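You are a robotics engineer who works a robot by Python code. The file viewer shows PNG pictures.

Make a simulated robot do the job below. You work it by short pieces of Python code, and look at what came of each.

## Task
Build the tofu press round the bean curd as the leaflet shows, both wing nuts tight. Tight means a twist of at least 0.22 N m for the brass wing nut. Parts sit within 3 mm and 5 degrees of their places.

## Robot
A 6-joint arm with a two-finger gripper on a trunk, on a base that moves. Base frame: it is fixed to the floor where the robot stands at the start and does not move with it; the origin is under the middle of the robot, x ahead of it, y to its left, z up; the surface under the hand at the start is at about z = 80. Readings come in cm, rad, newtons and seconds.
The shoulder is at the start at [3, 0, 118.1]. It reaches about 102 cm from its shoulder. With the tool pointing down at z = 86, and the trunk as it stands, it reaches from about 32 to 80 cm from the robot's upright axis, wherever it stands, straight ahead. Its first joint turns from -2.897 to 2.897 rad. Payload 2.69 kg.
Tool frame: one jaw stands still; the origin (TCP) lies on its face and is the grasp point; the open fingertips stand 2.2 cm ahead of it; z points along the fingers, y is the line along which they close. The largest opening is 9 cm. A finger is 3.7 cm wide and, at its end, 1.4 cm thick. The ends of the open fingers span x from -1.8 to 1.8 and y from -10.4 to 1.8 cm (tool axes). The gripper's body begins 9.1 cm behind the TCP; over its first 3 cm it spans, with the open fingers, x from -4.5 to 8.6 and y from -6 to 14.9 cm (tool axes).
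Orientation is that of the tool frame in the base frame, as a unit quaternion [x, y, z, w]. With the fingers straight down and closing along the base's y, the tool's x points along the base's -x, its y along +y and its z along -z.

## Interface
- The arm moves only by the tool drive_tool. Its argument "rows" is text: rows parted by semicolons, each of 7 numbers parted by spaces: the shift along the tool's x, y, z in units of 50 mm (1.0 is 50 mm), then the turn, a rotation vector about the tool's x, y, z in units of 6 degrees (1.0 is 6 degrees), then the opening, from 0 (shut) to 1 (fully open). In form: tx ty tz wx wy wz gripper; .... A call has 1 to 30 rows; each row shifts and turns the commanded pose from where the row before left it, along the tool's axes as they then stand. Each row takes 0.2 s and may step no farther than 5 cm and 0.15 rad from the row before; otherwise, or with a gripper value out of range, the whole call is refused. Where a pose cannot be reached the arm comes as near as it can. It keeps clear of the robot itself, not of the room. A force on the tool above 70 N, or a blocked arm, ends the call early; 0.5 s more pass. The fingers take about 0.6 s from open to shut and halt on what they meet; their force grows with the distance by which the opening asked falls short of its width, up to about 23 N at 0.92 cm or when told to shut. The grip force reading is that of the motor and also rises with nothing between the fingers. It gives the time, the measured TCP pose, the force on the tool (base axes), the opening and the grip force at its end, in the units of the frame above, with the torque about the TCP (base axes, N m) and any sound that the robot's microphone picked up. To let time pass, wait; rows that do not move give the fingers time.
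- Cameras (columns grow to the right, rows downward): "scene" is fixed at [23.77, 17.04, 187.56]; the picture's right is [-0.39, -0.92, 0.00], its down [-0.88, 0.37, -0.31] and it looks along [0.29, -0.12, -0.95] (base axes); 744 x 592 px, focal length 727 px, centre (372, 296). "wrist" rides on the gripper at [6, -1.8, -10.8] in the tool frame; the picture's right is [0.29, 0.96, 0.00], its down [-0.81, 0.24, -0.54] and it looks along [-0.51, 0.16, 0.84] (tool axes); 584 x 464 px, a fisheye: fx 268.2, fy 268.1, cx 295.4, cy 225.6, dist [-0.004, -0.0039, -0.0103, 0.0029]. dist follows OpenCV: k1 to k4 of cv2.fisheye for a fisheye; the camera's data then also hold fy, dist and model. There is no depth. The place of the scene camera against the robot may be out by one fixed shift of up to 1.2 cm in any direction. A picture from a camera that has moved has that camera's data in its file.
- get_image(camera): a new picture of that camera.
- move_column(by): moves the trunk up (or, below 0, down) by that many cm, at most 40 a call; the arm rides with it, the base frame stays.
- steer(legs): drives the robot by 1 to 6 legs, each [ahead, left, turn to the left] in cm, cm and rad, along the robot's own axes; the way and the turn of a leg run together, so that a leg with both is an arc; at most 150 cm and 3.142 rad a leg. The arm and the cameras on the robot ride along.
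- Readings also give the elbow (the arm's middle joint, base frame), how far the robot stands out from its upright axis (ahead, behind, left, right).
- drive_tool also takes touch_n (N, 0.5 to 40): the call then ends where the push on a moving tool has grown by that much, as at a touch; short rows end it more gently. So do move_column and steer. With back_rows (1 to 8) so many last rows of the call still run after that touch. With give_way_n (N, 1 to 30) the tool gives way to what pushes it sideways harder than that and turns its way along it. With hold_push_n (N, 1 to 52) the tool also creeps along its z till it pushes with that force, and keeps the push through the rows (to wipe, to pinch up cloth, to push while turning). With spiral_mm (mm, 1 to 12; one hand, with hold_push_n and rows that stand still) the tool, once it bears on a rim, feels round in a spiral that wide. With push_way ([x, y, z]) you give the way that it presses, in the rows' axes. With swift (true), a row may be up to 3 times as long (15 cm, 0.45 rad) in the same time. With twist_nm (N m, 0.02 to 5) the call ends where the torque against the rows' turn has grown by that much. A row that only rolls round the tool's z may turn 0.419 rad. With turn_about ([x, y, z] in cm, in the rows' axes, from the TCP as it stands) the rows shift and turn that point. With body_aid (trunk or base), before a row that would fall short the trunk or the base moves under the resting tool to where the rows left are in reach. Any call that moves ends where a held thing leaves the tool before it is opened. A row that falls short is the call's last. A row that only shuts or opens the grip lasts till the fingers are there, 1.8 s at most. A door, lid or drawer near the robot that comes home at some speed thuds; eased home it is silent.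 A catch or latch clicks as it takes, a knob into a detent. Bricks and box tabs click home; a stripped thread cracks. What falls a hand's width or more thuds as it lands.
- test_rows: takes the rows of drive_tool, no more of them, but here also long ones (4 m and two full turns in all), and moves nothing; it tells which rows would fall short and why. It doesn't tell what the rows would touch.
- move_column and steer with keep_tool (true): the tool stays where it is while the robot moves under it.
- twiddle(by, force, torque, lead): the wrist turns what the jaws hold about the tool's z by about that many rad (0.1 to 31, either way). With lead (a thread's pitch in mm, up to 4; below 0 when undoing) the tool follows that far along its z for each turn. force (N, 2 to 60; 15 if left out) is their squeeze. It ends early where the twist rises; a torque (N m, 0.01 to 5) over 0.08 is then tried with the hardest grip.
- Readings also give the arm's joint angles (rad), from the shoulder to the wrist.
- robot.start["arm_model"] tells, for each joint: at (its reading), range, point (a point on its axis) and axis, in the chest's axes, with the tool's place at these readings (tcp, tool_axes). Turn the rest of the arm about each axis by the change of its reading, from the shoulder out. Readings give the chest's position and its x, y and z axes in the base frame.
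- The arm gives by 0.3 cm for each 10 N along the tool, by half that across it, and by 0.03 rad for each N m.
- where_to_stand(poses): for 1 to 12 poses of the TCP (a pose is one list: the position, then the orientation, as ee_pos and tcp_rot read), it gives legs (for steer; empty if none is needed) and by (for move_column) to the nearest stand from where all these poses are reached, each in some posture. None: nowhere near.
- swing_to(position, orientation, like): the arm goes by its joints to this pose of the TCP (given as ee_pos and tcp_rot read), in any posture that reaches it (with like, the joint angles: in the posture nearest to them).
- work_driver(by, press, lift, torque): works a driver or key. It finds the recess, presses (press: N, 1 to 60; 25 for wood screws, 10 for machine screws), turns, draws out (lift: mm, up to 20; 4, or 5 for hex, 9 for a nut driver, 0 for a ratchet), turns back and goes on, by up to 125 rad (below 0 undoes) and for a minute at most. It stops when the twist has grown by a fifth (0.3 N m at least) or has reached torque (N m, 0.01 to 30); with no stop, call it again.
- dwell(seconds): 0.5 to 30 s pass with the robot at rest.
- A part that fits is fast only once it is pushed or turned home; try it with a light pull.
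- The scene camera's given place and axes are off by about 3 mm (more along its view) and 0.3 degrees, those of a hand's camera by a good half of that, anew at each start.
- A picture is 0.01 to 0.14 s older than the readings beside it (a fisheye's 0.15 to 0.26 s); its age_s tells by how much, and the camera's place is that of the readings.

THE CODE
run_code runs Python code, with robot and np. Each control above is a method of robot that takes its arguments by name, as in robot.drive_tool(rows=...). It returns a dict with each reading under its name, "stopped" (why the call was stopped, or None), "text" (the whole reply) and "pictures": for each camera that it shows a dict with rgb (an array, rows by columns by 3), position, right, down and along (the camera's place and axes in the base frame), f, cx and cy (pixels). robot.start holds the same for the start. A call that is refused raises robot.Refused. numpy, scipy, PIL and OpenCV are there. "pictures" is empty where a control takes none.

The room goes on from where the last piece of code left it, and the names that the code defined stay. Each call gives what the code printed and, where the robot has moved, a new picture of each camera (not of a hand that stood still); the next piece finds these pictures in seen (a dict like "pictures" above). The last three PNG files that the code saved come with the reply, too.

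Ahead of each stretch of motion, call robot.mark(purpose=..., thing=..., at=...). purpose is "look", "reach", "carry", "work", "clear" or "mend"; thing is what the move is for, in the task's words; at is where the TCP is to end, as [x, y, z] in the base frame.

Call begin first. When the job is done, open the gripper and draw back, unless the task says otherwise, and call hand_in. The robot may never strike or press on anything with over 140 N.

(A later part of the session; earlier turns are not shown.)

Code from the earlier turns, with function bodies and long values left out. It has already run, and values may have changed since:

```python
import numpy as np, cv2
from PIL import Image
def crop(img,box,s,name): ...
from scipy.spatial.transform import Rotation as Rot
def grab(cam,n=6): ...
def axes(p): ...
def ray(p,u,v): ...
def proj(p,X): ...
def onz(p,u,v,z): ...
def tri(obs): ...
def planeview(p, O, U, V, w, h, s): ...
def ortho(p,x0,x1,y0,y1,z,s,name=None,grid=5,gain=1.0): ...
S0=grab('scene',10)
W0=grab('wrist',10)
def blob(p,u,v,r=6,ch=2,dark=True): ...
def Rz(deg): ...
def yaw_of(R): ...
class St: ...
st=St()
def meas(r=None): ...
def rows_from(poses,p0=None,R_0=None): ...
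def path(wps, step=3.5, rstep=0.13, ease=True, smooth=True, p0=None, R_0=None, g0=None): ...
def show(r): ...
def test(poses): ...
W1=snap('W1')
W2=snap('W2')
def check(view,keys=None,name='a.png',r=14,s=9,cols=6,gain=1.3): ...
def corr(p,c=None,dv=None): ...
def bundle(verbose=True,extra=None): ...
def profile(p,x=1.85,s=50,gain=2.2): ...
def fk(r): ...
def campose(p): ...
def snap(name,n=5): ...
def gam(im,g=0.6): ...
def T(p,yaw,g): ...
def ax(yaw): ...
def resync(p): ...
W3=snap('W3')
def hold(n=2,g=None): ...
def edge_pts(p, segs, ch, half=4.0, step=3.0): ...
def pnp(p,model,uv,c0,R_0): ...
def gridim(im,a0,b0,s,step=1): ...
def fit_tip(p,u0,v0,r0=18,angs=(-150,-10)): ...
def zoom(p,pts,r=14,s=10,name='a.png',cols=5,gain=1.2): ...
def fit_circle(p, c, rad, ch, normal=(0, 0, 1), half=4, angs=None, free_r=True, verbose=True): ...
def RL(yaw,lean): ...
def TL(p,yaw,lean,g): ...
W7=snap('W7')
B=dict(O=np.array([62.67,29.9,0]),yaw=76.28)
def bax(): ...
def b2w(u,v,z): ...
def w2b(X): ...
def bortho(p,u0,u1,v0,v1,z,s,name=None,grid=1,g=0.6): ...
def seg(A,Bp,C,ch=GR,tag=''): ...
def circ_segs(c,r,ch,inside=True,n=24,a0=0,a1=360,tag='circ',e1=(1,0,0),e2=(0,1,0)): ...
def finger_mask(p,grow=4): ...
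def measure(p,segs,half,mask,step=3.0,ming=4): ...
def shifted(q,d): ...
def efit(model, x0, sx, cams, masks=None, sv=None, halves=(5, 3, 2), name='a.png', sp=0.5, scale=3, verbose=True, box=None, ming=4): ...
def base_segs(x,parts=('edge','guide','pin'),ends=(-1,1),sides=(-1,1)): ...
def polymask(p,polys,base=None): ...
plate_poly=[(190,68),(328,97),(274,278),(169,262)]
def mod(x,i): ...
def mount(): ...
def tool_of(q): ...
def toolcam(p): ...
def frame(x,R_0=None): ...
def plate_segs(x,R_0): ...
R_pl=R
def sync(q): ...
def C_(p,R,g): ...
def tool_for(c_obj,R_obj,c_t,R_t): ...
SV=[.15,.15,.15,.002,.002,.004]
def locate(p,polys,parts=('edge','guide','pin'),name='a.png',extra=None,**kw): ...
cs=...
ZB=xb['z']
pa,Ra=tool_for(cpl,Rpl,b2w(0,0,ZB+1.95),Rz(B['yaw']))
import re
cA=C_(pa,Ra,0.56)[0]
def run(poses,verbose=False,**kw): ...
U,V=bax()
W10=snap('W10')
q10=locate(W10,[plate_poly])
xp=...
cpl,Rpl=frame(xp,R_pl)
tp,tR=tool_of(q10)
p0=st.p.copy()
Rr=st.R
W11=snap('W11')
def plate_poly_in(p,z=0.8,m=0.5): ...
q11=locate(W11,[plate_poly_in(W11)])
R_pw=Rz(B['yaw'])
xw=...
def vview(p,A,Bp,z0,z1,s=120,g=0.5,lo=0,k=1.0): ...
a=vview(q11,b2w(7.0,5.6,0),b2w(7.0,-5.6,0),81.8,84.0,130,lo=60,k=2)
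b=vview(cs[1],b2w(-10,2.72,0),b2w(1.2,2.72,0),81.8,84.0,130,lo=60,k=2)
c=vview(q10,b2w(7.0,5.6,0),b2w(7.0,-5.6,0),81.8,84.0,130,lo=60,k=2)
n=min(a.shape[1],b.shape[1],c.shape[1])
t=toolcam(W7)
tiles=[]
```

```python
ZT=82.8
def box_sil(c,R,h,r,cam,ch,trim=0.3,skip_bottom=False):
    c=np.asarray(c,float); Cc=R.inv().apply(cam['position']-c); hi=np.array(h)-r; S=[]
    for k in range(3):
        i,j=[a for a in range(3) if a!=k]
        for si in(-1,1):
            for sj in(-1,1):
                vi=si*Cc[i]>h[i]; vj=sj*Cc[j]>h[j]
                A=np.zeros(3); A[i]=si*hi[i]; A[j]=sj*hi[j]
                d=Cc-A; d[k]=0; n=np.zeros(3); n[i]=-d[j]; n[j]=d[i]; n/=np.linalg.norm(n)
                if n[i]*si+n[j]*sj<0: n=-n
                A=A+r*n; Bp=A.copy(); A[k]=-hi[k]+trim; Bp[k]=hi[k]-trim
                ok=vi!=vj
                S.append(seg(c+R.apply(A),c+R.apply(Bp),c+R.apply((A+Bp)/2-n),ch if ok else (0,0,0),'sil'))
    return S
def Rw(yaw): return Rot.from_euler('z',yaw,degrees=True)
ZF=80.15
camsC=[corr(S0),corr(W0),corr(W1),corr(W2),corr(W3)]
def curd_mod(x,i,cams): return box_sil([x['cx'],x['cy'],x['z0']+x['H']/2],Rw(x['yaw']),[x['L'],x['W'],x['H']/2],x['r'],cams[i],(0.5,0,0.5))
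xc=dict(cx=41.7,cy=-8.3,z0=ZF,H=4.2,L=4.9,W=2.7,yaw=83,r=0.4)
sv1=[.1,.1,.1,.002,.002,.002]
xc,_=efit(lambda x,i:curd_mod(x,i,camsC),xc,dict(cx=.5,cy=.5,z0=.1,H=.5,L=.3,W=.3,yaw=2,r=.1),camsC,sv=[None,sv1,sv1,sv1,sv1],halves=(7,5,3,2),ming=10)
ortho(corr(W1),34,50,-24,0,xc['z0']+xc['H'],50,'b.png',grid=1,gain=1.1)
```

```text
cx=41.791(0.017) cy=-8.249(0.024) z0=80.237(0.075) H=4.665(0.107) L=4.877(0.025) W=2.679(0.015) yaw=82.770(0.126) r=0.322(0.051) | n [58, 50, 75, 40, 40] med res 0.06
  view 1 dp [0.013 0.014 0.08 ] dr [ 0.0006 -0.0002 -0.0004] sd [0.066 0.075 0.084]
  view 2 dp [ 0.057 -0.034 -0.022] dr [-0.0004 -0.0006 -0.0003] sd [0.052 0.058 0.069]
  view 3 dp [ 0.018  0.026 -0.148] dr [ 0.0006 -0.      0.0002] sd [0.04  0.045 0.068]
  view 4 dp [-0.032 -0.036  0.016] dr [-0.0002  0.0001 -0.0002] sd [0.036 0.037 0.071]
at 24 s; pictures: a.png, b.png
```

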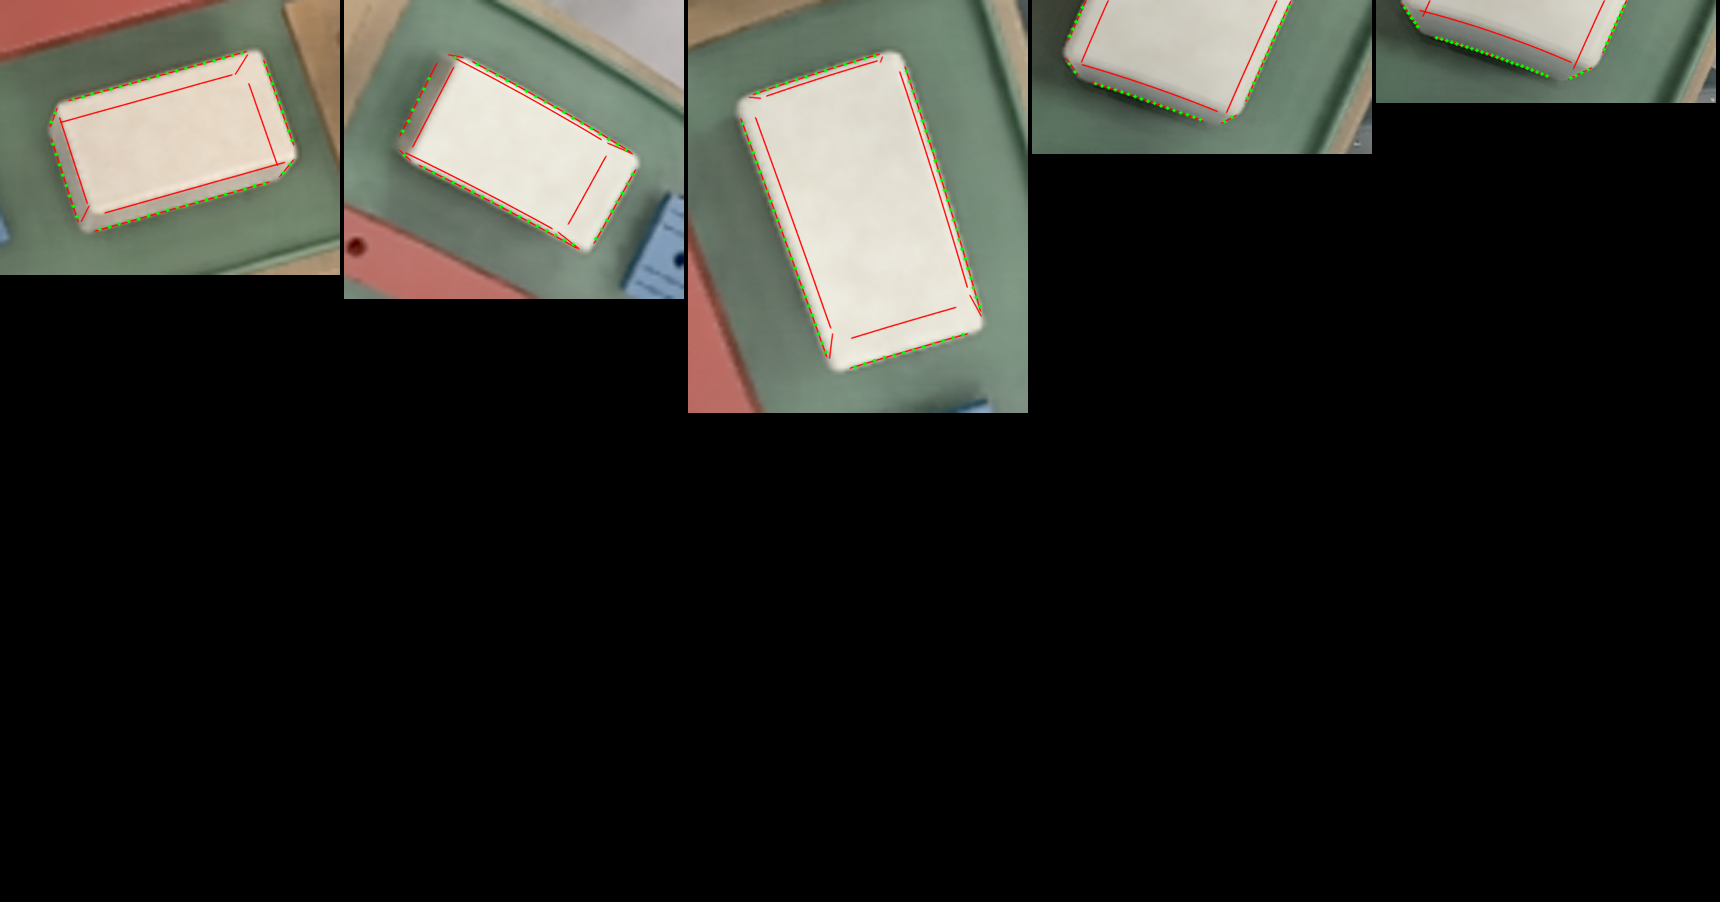

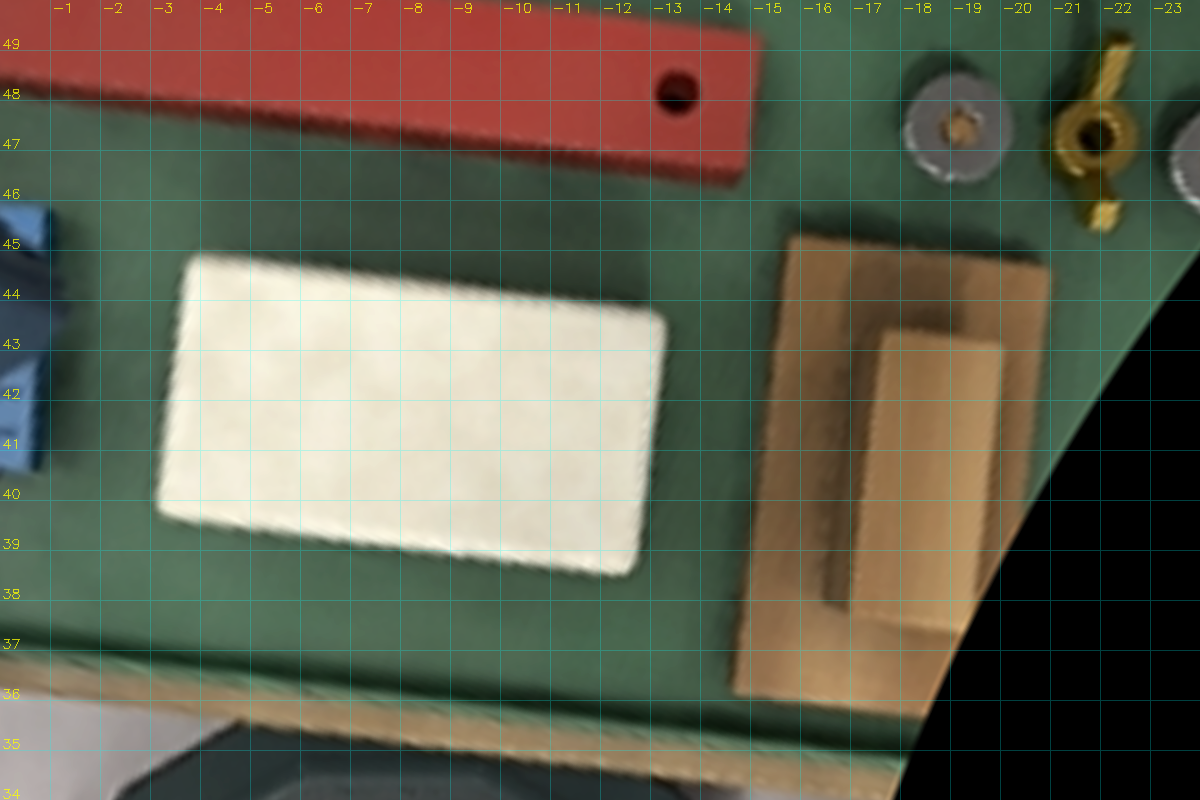

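```python
st.d=np.array([0.0,0.12,-0.1]); st.dR=Rot.identity()
yC=xc['yaw']; ex,ey=ax(yC); gC=np.array([xc['cx'],xc['cy'],0])+ey*(xc['W']+0.12)
robot.mark(purpose='reach',thing='bean curd',at=[float(gC[0]),float(gC[1]),83.0])
r=run(path([C_([48,27,92.5],Rz(78),0.76),C_([40.5,2,92],Rz(81),0.72),C_([gC[0],gC[1],88.5],Rz(yC),0.70)],step=3.8))
W12=snap('W12')
x12,cs=efit(lambda x,i:curd_mod(x,i,[corr(W12)]),xc,{},[corr(W12)],sv=[SV],halves=(8,4,2),ming=10)
tp,tR=tool_of(cs[0]); print(tp,yaw_of(tR),tp-st.p, 'curd in tool',tR.inv().apply([xc['cx'],xc['cy'],82.5]-tp))
```

```text
t 27.9 pos [38.81 -8.05 88.49] yaw 82.46 lean [ 0.0028 -0.0002] err [-0.2  -0.03 -0.11] F [-0.1, 0.6, 0.8] T [-0.01, 0.02, 0.01] w 6.34 ff 0.0 stop None
    joints allow a turn about the tool's z of [4.712, -1.396]
W12 cam-tcp [38.82 -7.76 88.5 ] yaw 82.45 lean [0.0038 0.0023] -cmd [-0.19  0.26 -0.1 ] -ee [0.01 0.29 0.01]
 | n [118] med res 0.08
  view 0 dp [ 0.078 -0.278 -0.047] dr [-0.0009 -0.0001  0.0029] sd [0.03  0.034 0.018]
[38.88560341 -8.05078676 88.44797307] 82.61262749455071 [-0.12861952 -0.03440914 -0.15202693] curd in tool [-0.16583571 -2.8849253   5.95873531]
at 28 s; pictures: scene, wrist, a.png
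```

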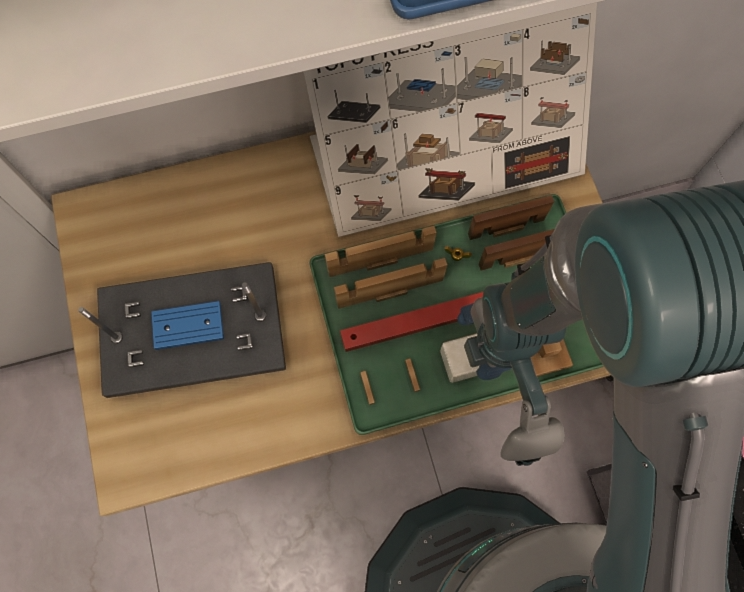

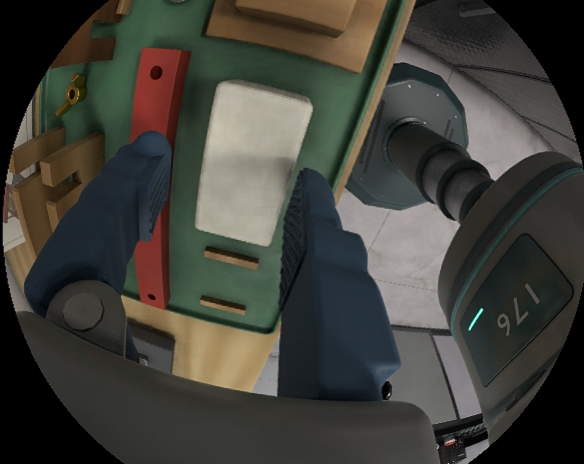

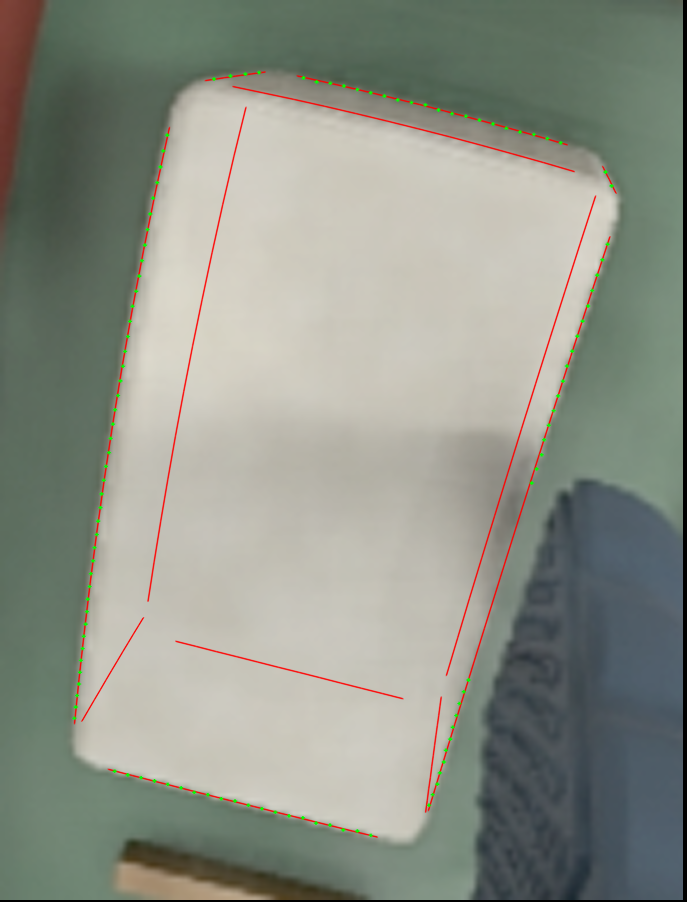

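```python
sync(cs[0]); gC=np.array([xc['cx'],xc['cy'],0])+ey*2.9
r=run(path([C_([gC[0],gC[1],86.8],Rz(yC),0.70),C_([gC[0],gC[1],83.0],Rz(yC),0.69)],step=1.5))
r=run(hold(1,0.60)+hold(2,0.545))
W13=snap('W13')
Image.fromarray(gam(W13['rgb'])).resize((1168,928),Image.LANCZOS).save('b.png')
```

```text
t 29.5 pos [38.91 -7.92 83.04] yaw 83.03 lean [-0.0013  0.0015] err [-0.13 -0.07 -0.11] F [0.7, 0.7, -0.6] T [0.03, -0.01, 0.01] w 6.24 ff 0.0 stop None
    joints allow a turn about the tool's z of [4.887, -1.571]
t 30.9 pos [38.94 -7.92 83.04] yaw 83.03 lean [-0.0041  0.0017] err [-0.1  -0.07 -0.11] F [-0.4, -0.5, -0.3] T [-0.01, -0.03, -0.02] w 5.71 ff 22.3 stop None
    mean force [-0.19, 0.18, 0.08]
    joints allow a turn about the tool's z of [4.887, -1.571]
W13 cam-tcp [39.06 -7.79 83.13] yaw 83.06 lean [-0.0029  0.0023] -cmd [ 0.02  0.06 -0.02] -ee [0.12 0.13 0.09]
at 31 s; pictures: scene, wrist, b.png
```

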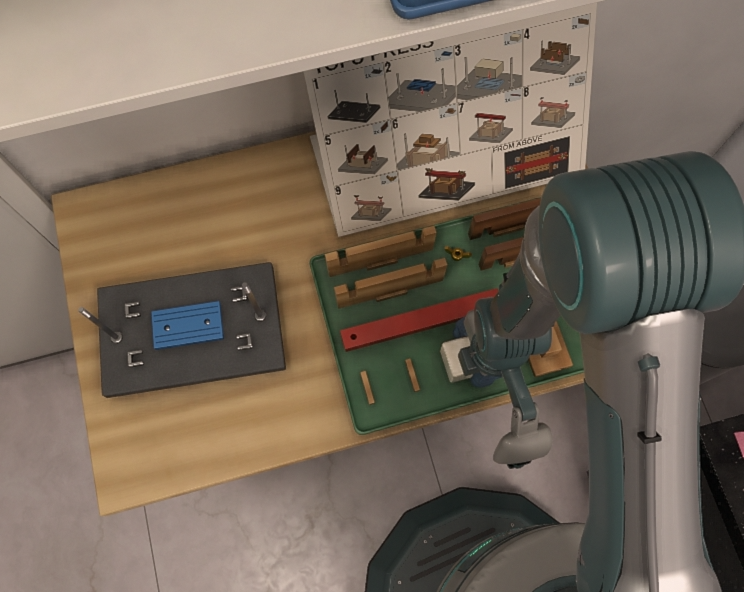

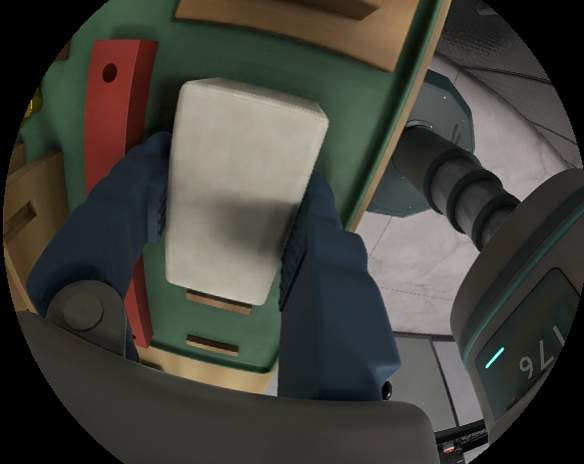

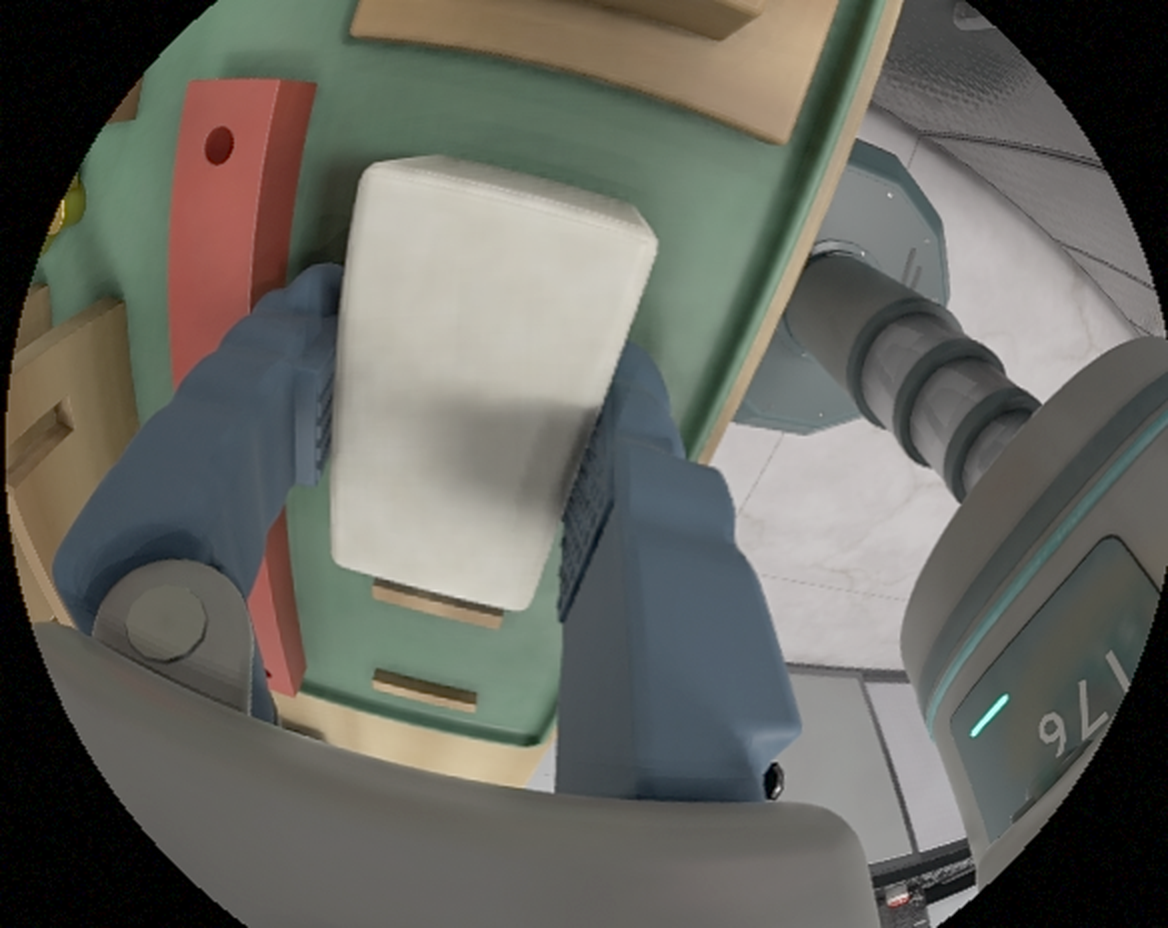

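```python
def curd_tool(p,x0=None,name='a.png'):
    t=toolcam(p); x0=x0 or dict(cx=0,cy=-2.8,cz=0.5,rx=0,ry=0,rz=0)
    x,_=efit(lambda x,i:box_sil(*frame(x),[xc['L'],xc['W'],xc['H']/2],xc['r'],t,(0.5,0,0.5)),x0,dict(cx=.3,cy=.3,cz=.3,rx=.03,ry=.03,rz=.03),[t],masks=[finger_mask(p,-0+0)&False],halves=(8,4,2),ming=8,name=name)
    return x
x13=curd_tool(W13,name=None)
robot.mark(purpose='carry',thing='bean curd',at=[60.0,30.5,86.4])
r=run(hold(1,0.583)+path([C_([gC[0],gC[1],86.0],Rz(yC),0.583)],step=1.0,g0=0.583))
W14=snap('W14')
x14=curd_tool(W14,x13)
```

```text
cx=0.103(0.005) cy=-2.799(0.007) cz=0.441(0.006) rx=0.002(0.005) ry=0.004(0.002) rz=0.006(0.001) | n [175] med res 0.11
t 32.3 pos [38.85 -7.97 85.97] yaw 83.03 lean [-0.007   0.0018] err [-0.19 -0.12 -0.18] F [-0.9, -0.5, -3.1] T [-0.01, 0.07, 0.01] w 5.71 ff 12.3 stop None
    joints allow a turn about the tool's z of [4.712, -1.396]
W14 cam-tcp [39.03 -7.84 86.08] yaw 82.89 lean [-0.0058  0.0026] -cmd [-0.01  0.01 -0.07] -ee [0.18 0.13 0.11]
cx=0.110(0.005) cy=-2.806(0.007) cz=0.437(0.006) rx=0.000(0.005) ry=0.005(0.002) rz=0.006(0.001) | n [175] med res 0.12
at 32 s; pictures: scene, wrist, a.png
```

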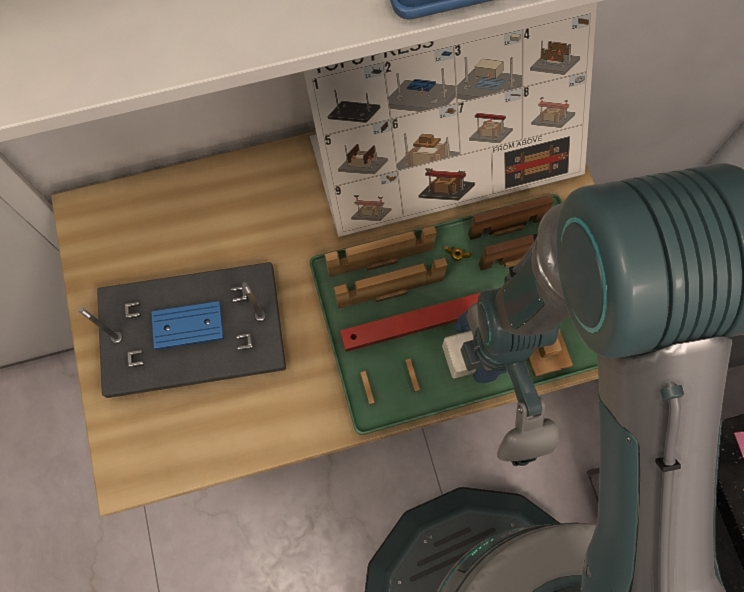

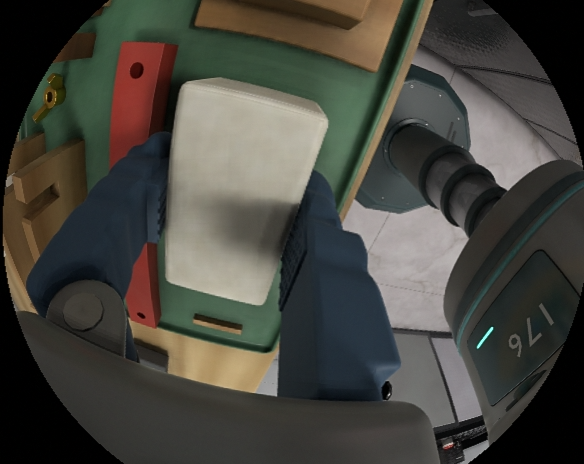

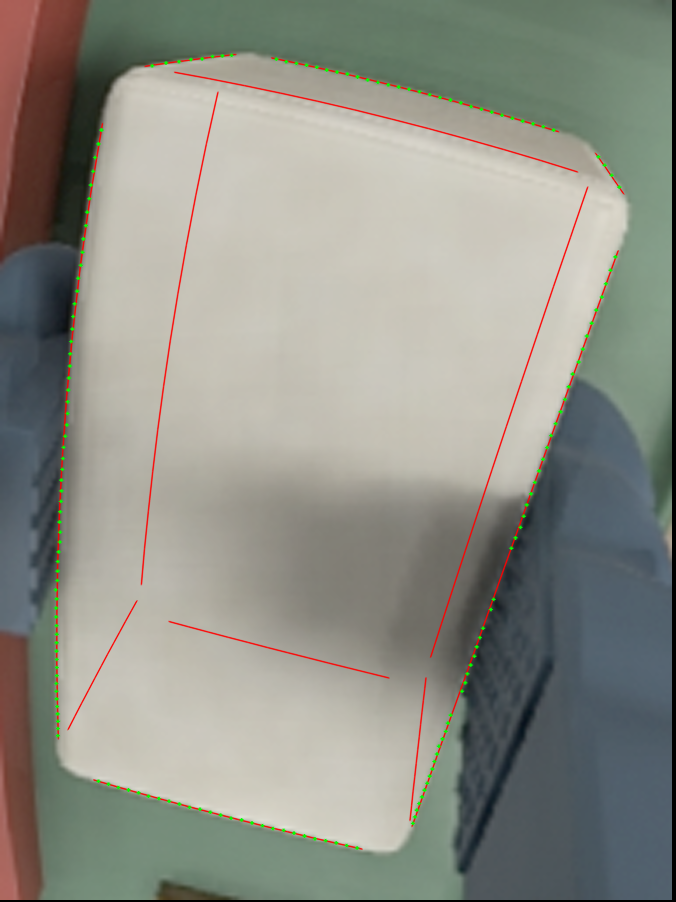

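```python
ccu,Rcu=frame(x14); HC=xc['H']
st.d=np.array([-0.1,0.1,-0.12]); st.dR=Rot.identity()
p1,R1=tool_for(ccu,Rcu,b2w(0,0,ZT+0.8+HC/2+1.1),Rz(B['yaw'])); print(p1)
r=run(path([C_([39.8,-3,90],Rz(82),0.583),C_([44.5,21,91.5],Rz(79),0.583),C_([52,31,91],R1,0.583),C_(p1+[-0.8,0.2,1.5],R1,0.583),C_(p1,R1,0.583)],step=3.0))
W15=snap('W15')
def hull_of(t,c,R,h,m=0.4):
    P=np.array([[a*(h[0]+m),b*(h[1]+m),d*(h[2]+m)] for a in np.linspace(-1,1,7) for b in np.linspace(-1,1,3) for d in(-1,1)])
    return cv2.convexHull(np.int32(proj(t,c+R.apply(P))))[:,0]
x15=curd_tool(W15,x14,name='b.png'); ccu,Rcu=frame(x15)
curd_poly=hull_of(toolcam(W15),ccu,Rcu,[xc['L'],xc['W'],HC/2],0.3)
q15=locate(W15,[curd_poly]); tp,tR=tool_of(q15)
print('curd in base',w2b(tp+tR.apply(ccu+Rcu.apply([0,0,HC/2])))-[0,0,ZT+.8],yaw_of(tR*Rcu))
```

```text
[59.95996065 30.62521995 87.47130056]
t 37.1 pos [59.94 30.36 87.51] yaw 76.51 lean [0.0035 0.0053] err [-0.12 -0.17 -0.08] F [-0.5, -0.8, -2.8] T [0.04, 0.05, 0.0] w 5.71 ff 12.2 stop None
    joints allow a turn about the tool's z of [3.84, -2.094]
W15 cam-tcp [60.11 30.58 87.68] yaw 76.52 lean [0.0065 0.0076] -cmd [0.05 0.05 0.08] -ee [0.17 0.22 0.17]
cx=0.112(0.005) cy=-2.812(0.007) cz=0.430(0.006) rx=0.004(0.005) ry=0.004(0.002) rz=0.005(0.001) | n [172] med res 0.12
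 | n [202] med res 0.09
  view 0 dp [-0.157  0.09  -0.262] dr [0.0003 0.002  0.0005] sd [0.02  0.021 0.006]
tool [59.93 30.67 87.42] in base [ 0.13 -2.85 87.42] yaw 76.55 -cmd [-0.13  0.14 -0.18]
curd in base [ 0.05034041 -0.0196615   1.0599214 ] 76.24174609557949
at 37 s; pictures: scene, wrist, b.png, a.png
```

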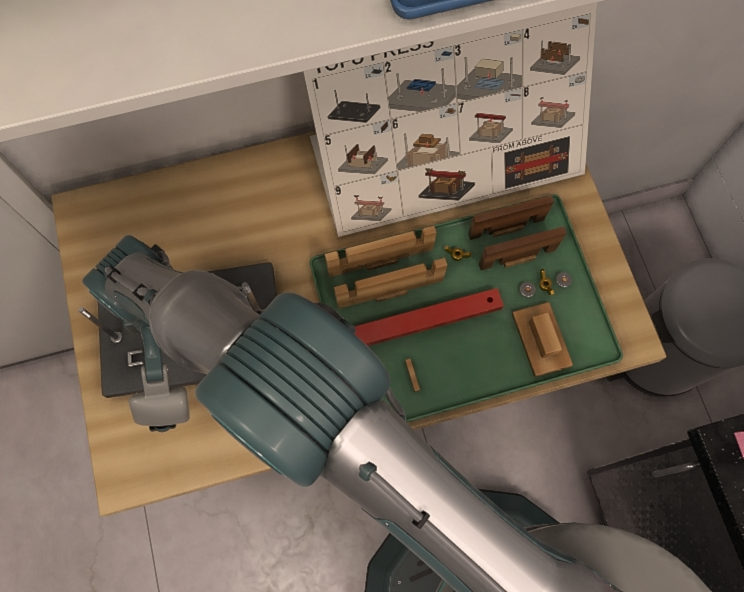

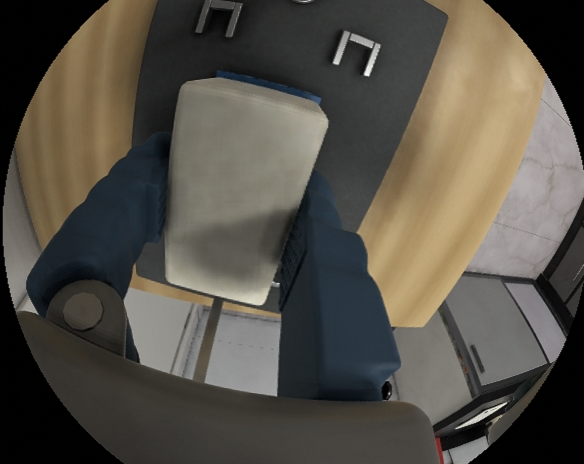

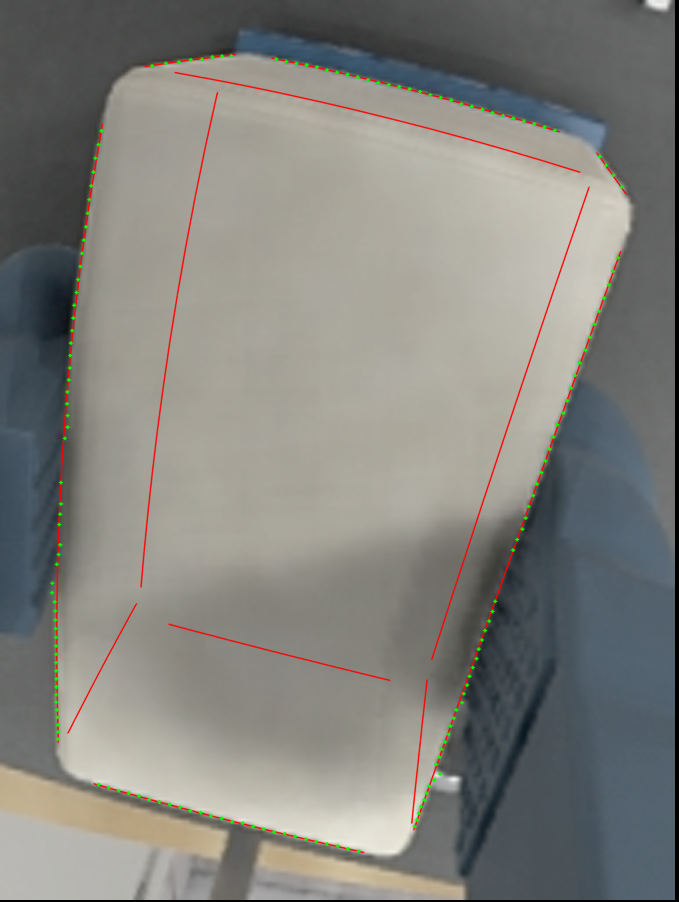

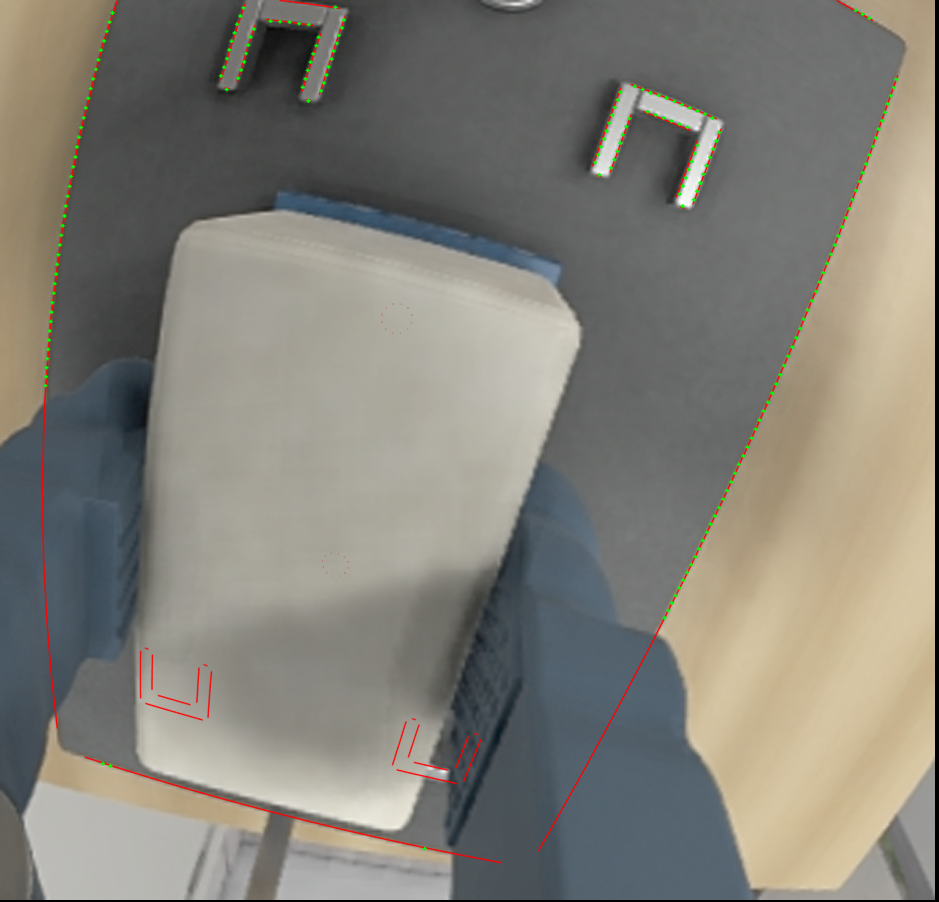

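```python
sync(q15)
pa,Ra=tool_for(ccu,Rcu,b2w(0.0,0.0,ZT+0.8+HC/2+0.6),Rz(B['yaw']))
r=run([C_(pa+[0,0,-0.2*k],Ra,0.583) for k in range(0,7)],touch_n=5)
W16=snap('W16'); q16=locate(W16,[curd_poly],name=None); tp,tR=tool_of(q16)
print('curd in base',w2b(tp+tR.apply(ccu+Rcu.apply([0,0,HC/2])))-[0,0,ZT+.8],yaw_of(tR*Rcu))
```

```text
t 39.2 pos [60.14 30.46 86.38] yaw 76.10 lean [-0.004   0.0019] err [ 0.05 -0.02  0.  ] F [1.4, -0.9, -1.0] T [0.01, -0.04, -0.02] w 5.71 ff 12.0 stop stopped in row 7: the force on the tool changed by as much as was asked; the commanded pose now lies on the row's line, as far along as the tool got
    joints allow a turn about the tool's z of [3.84, -2.094]
    stopped in row 7 the force on the tool changed by as much as was asked; the commanded pose now lies on the row's line, as far along as the tool got
W16 cam-tcp [60.22 30.67 86.43] yaw 76.11 lean [-0.0039  0.0027] -cmd [0.13 0.18 0.05] -ee [0.08 0.21 0.05]
 | n [244] med res 0.08
  view 0 dp [-0.115 -0.061 -0.192] dr [-0.0002  0.0004 -0.001 ] sd [0.016 0.013 0.006]
tool [60.11 30.6  86.23] in base [ 0.11 -2.66 86.23] yaw 76.05 -cmd [ 0.02  0.12 -0.15]
curd in base [-0.0159875   0.15067749 -0.14189467] 75.74248394542441
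at 39 s; pictures: scene, wrist
```

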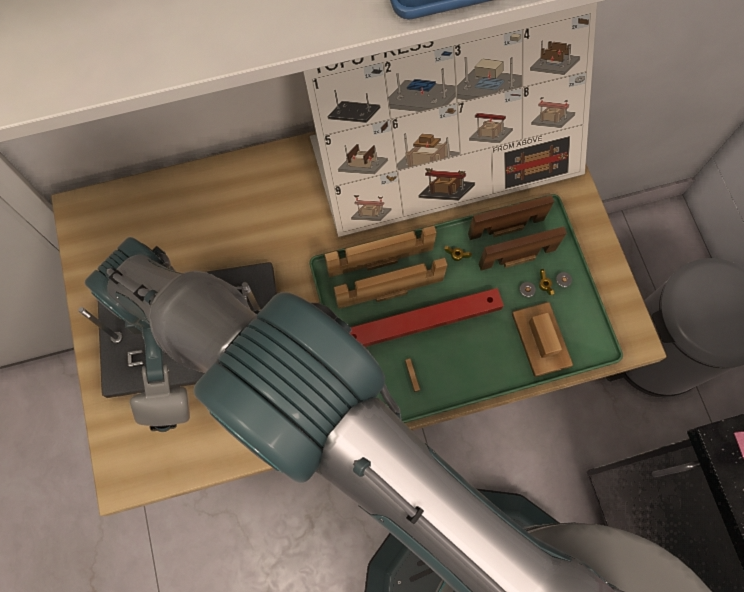

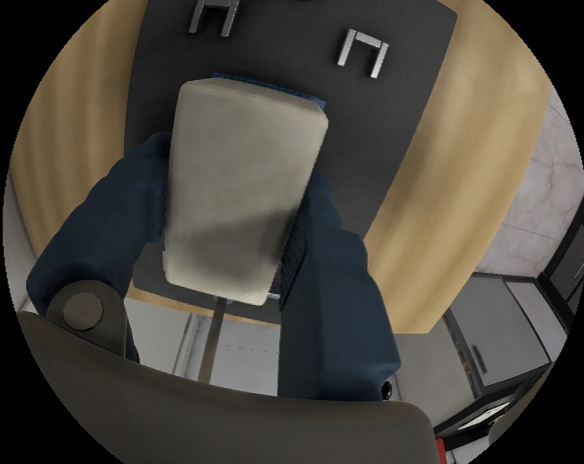

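```python
U,V=bax(); p0=st.p.copy()
Rn=Rot.from_euler('z',0.25,degrees=True)*st.R
r=run([(p0-0.14*V+[0,0,0.03],Rn,0.583),(p0-0.14*V,Rn,0.583)])
W17=snap('W17'); q17=locate(W17,[curd_poly],name=None); tp,tR=tool_of(q17)
x17=curd_tool(W17,x15,name=None); ccu,Rcu=frame(x17)
print('curd in base',w2b(tp+tR.apply(ccu+Rcu.apply([0,0,HC/2])))-[0,0,ZT+.8],yaw_of(tR*Rcu))
```

```text
t 39.9 pos [60.   30.48 86.45] yaw 76.60 lean [-0.0053  0.0035] err [ 0.05 -0.04  0.07] F [-0.2, -0.1, -2.2] T [0.01, 0.0, 0.02] w 5.71 ff 12.4 stop None
    joints allow a turn about the tool's z of [3.84, -2.094]
W17 cam-tcp [59.9  30.53 86.38] yaw 76.54 lean [-0.0053  0.0029] -cmd [-0.05  0.01  0.  ] -ee [-0.1   0.05 -0.07]
 | n [246] med res 0.10
  view 0 dp [ 0.017  0.085 -0.075] dr [-0.0007  0.001   0.0016] sd [0.017 0.013 0.006]
tool [59.9 30.6 86.3] in base [ 5.00e-02 -2.86e+00  8.63e+01] yaw 76.63 -cmd [-0.06  0.08 -0.08]
cx=0.110(0.005) cy=-2.808(0.007) cz=0.431(0.006) rx=0.003(0.005) ry=0.006(0.002) rz=0.005(0.001) | n [170] med res 0.13
curd in base [-0.04238494 -0.06622872 -0.08154795] 76.36023148225061
at 40 s; pictures: scene, wrist
```

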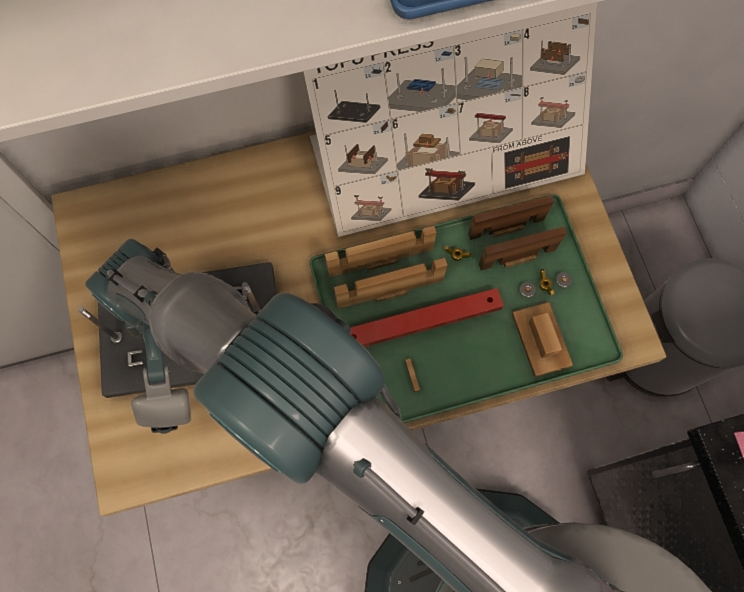

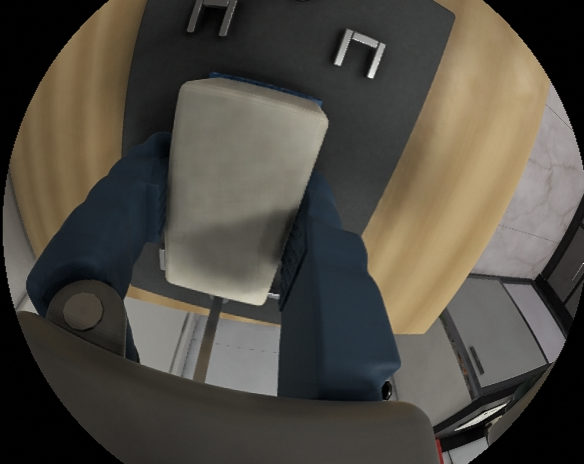

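```python
S3=grab('scene',8)
def cropgrid(p,box,s,name=None,g=0.7,step=10):
    im=cv2.resize(gam(p['rgb'][box[1]:box[3],box[0]:box[2]],g),None,fx=s,fy=s,interpolation=cv2.INTER_CUBIC); ov=im.copy()
    for u in range(-(-box[0]//step)*step,box[2],step): c=int((u-box[0]+.5)*s); cv2.line(ov,(c,0),(c,im.shape[0]),(0,255,255),1); cv2.putText(im,str(u),(c+2,12),0,0.42,(255,255,0),1)
    for v in range(-(-box[1]//step)*step,box[3],step): c=int((v-box[1]+.5)*s); cv2.line(ov,(0,c),(im.shape[1],c),(0,255,255),1); cv2.putText(im,str(v),(2,c-2),0,0.42,(255,255,0),1)
    im=cv2.addWeighted(im,0.85,ov,0.15,0)
    if name: Image.fromarray(im).save(name)
    return im
cropgrid(S3,(315,185,580,315),6,'a.png'); cropgrid(W1,(75,5,260,290),4,'b.png'); cropgrid(W0,(205,125,430,260),7,'c.png')
```

```text
at 40 s; pictures: a.png, b.png, c.png
```

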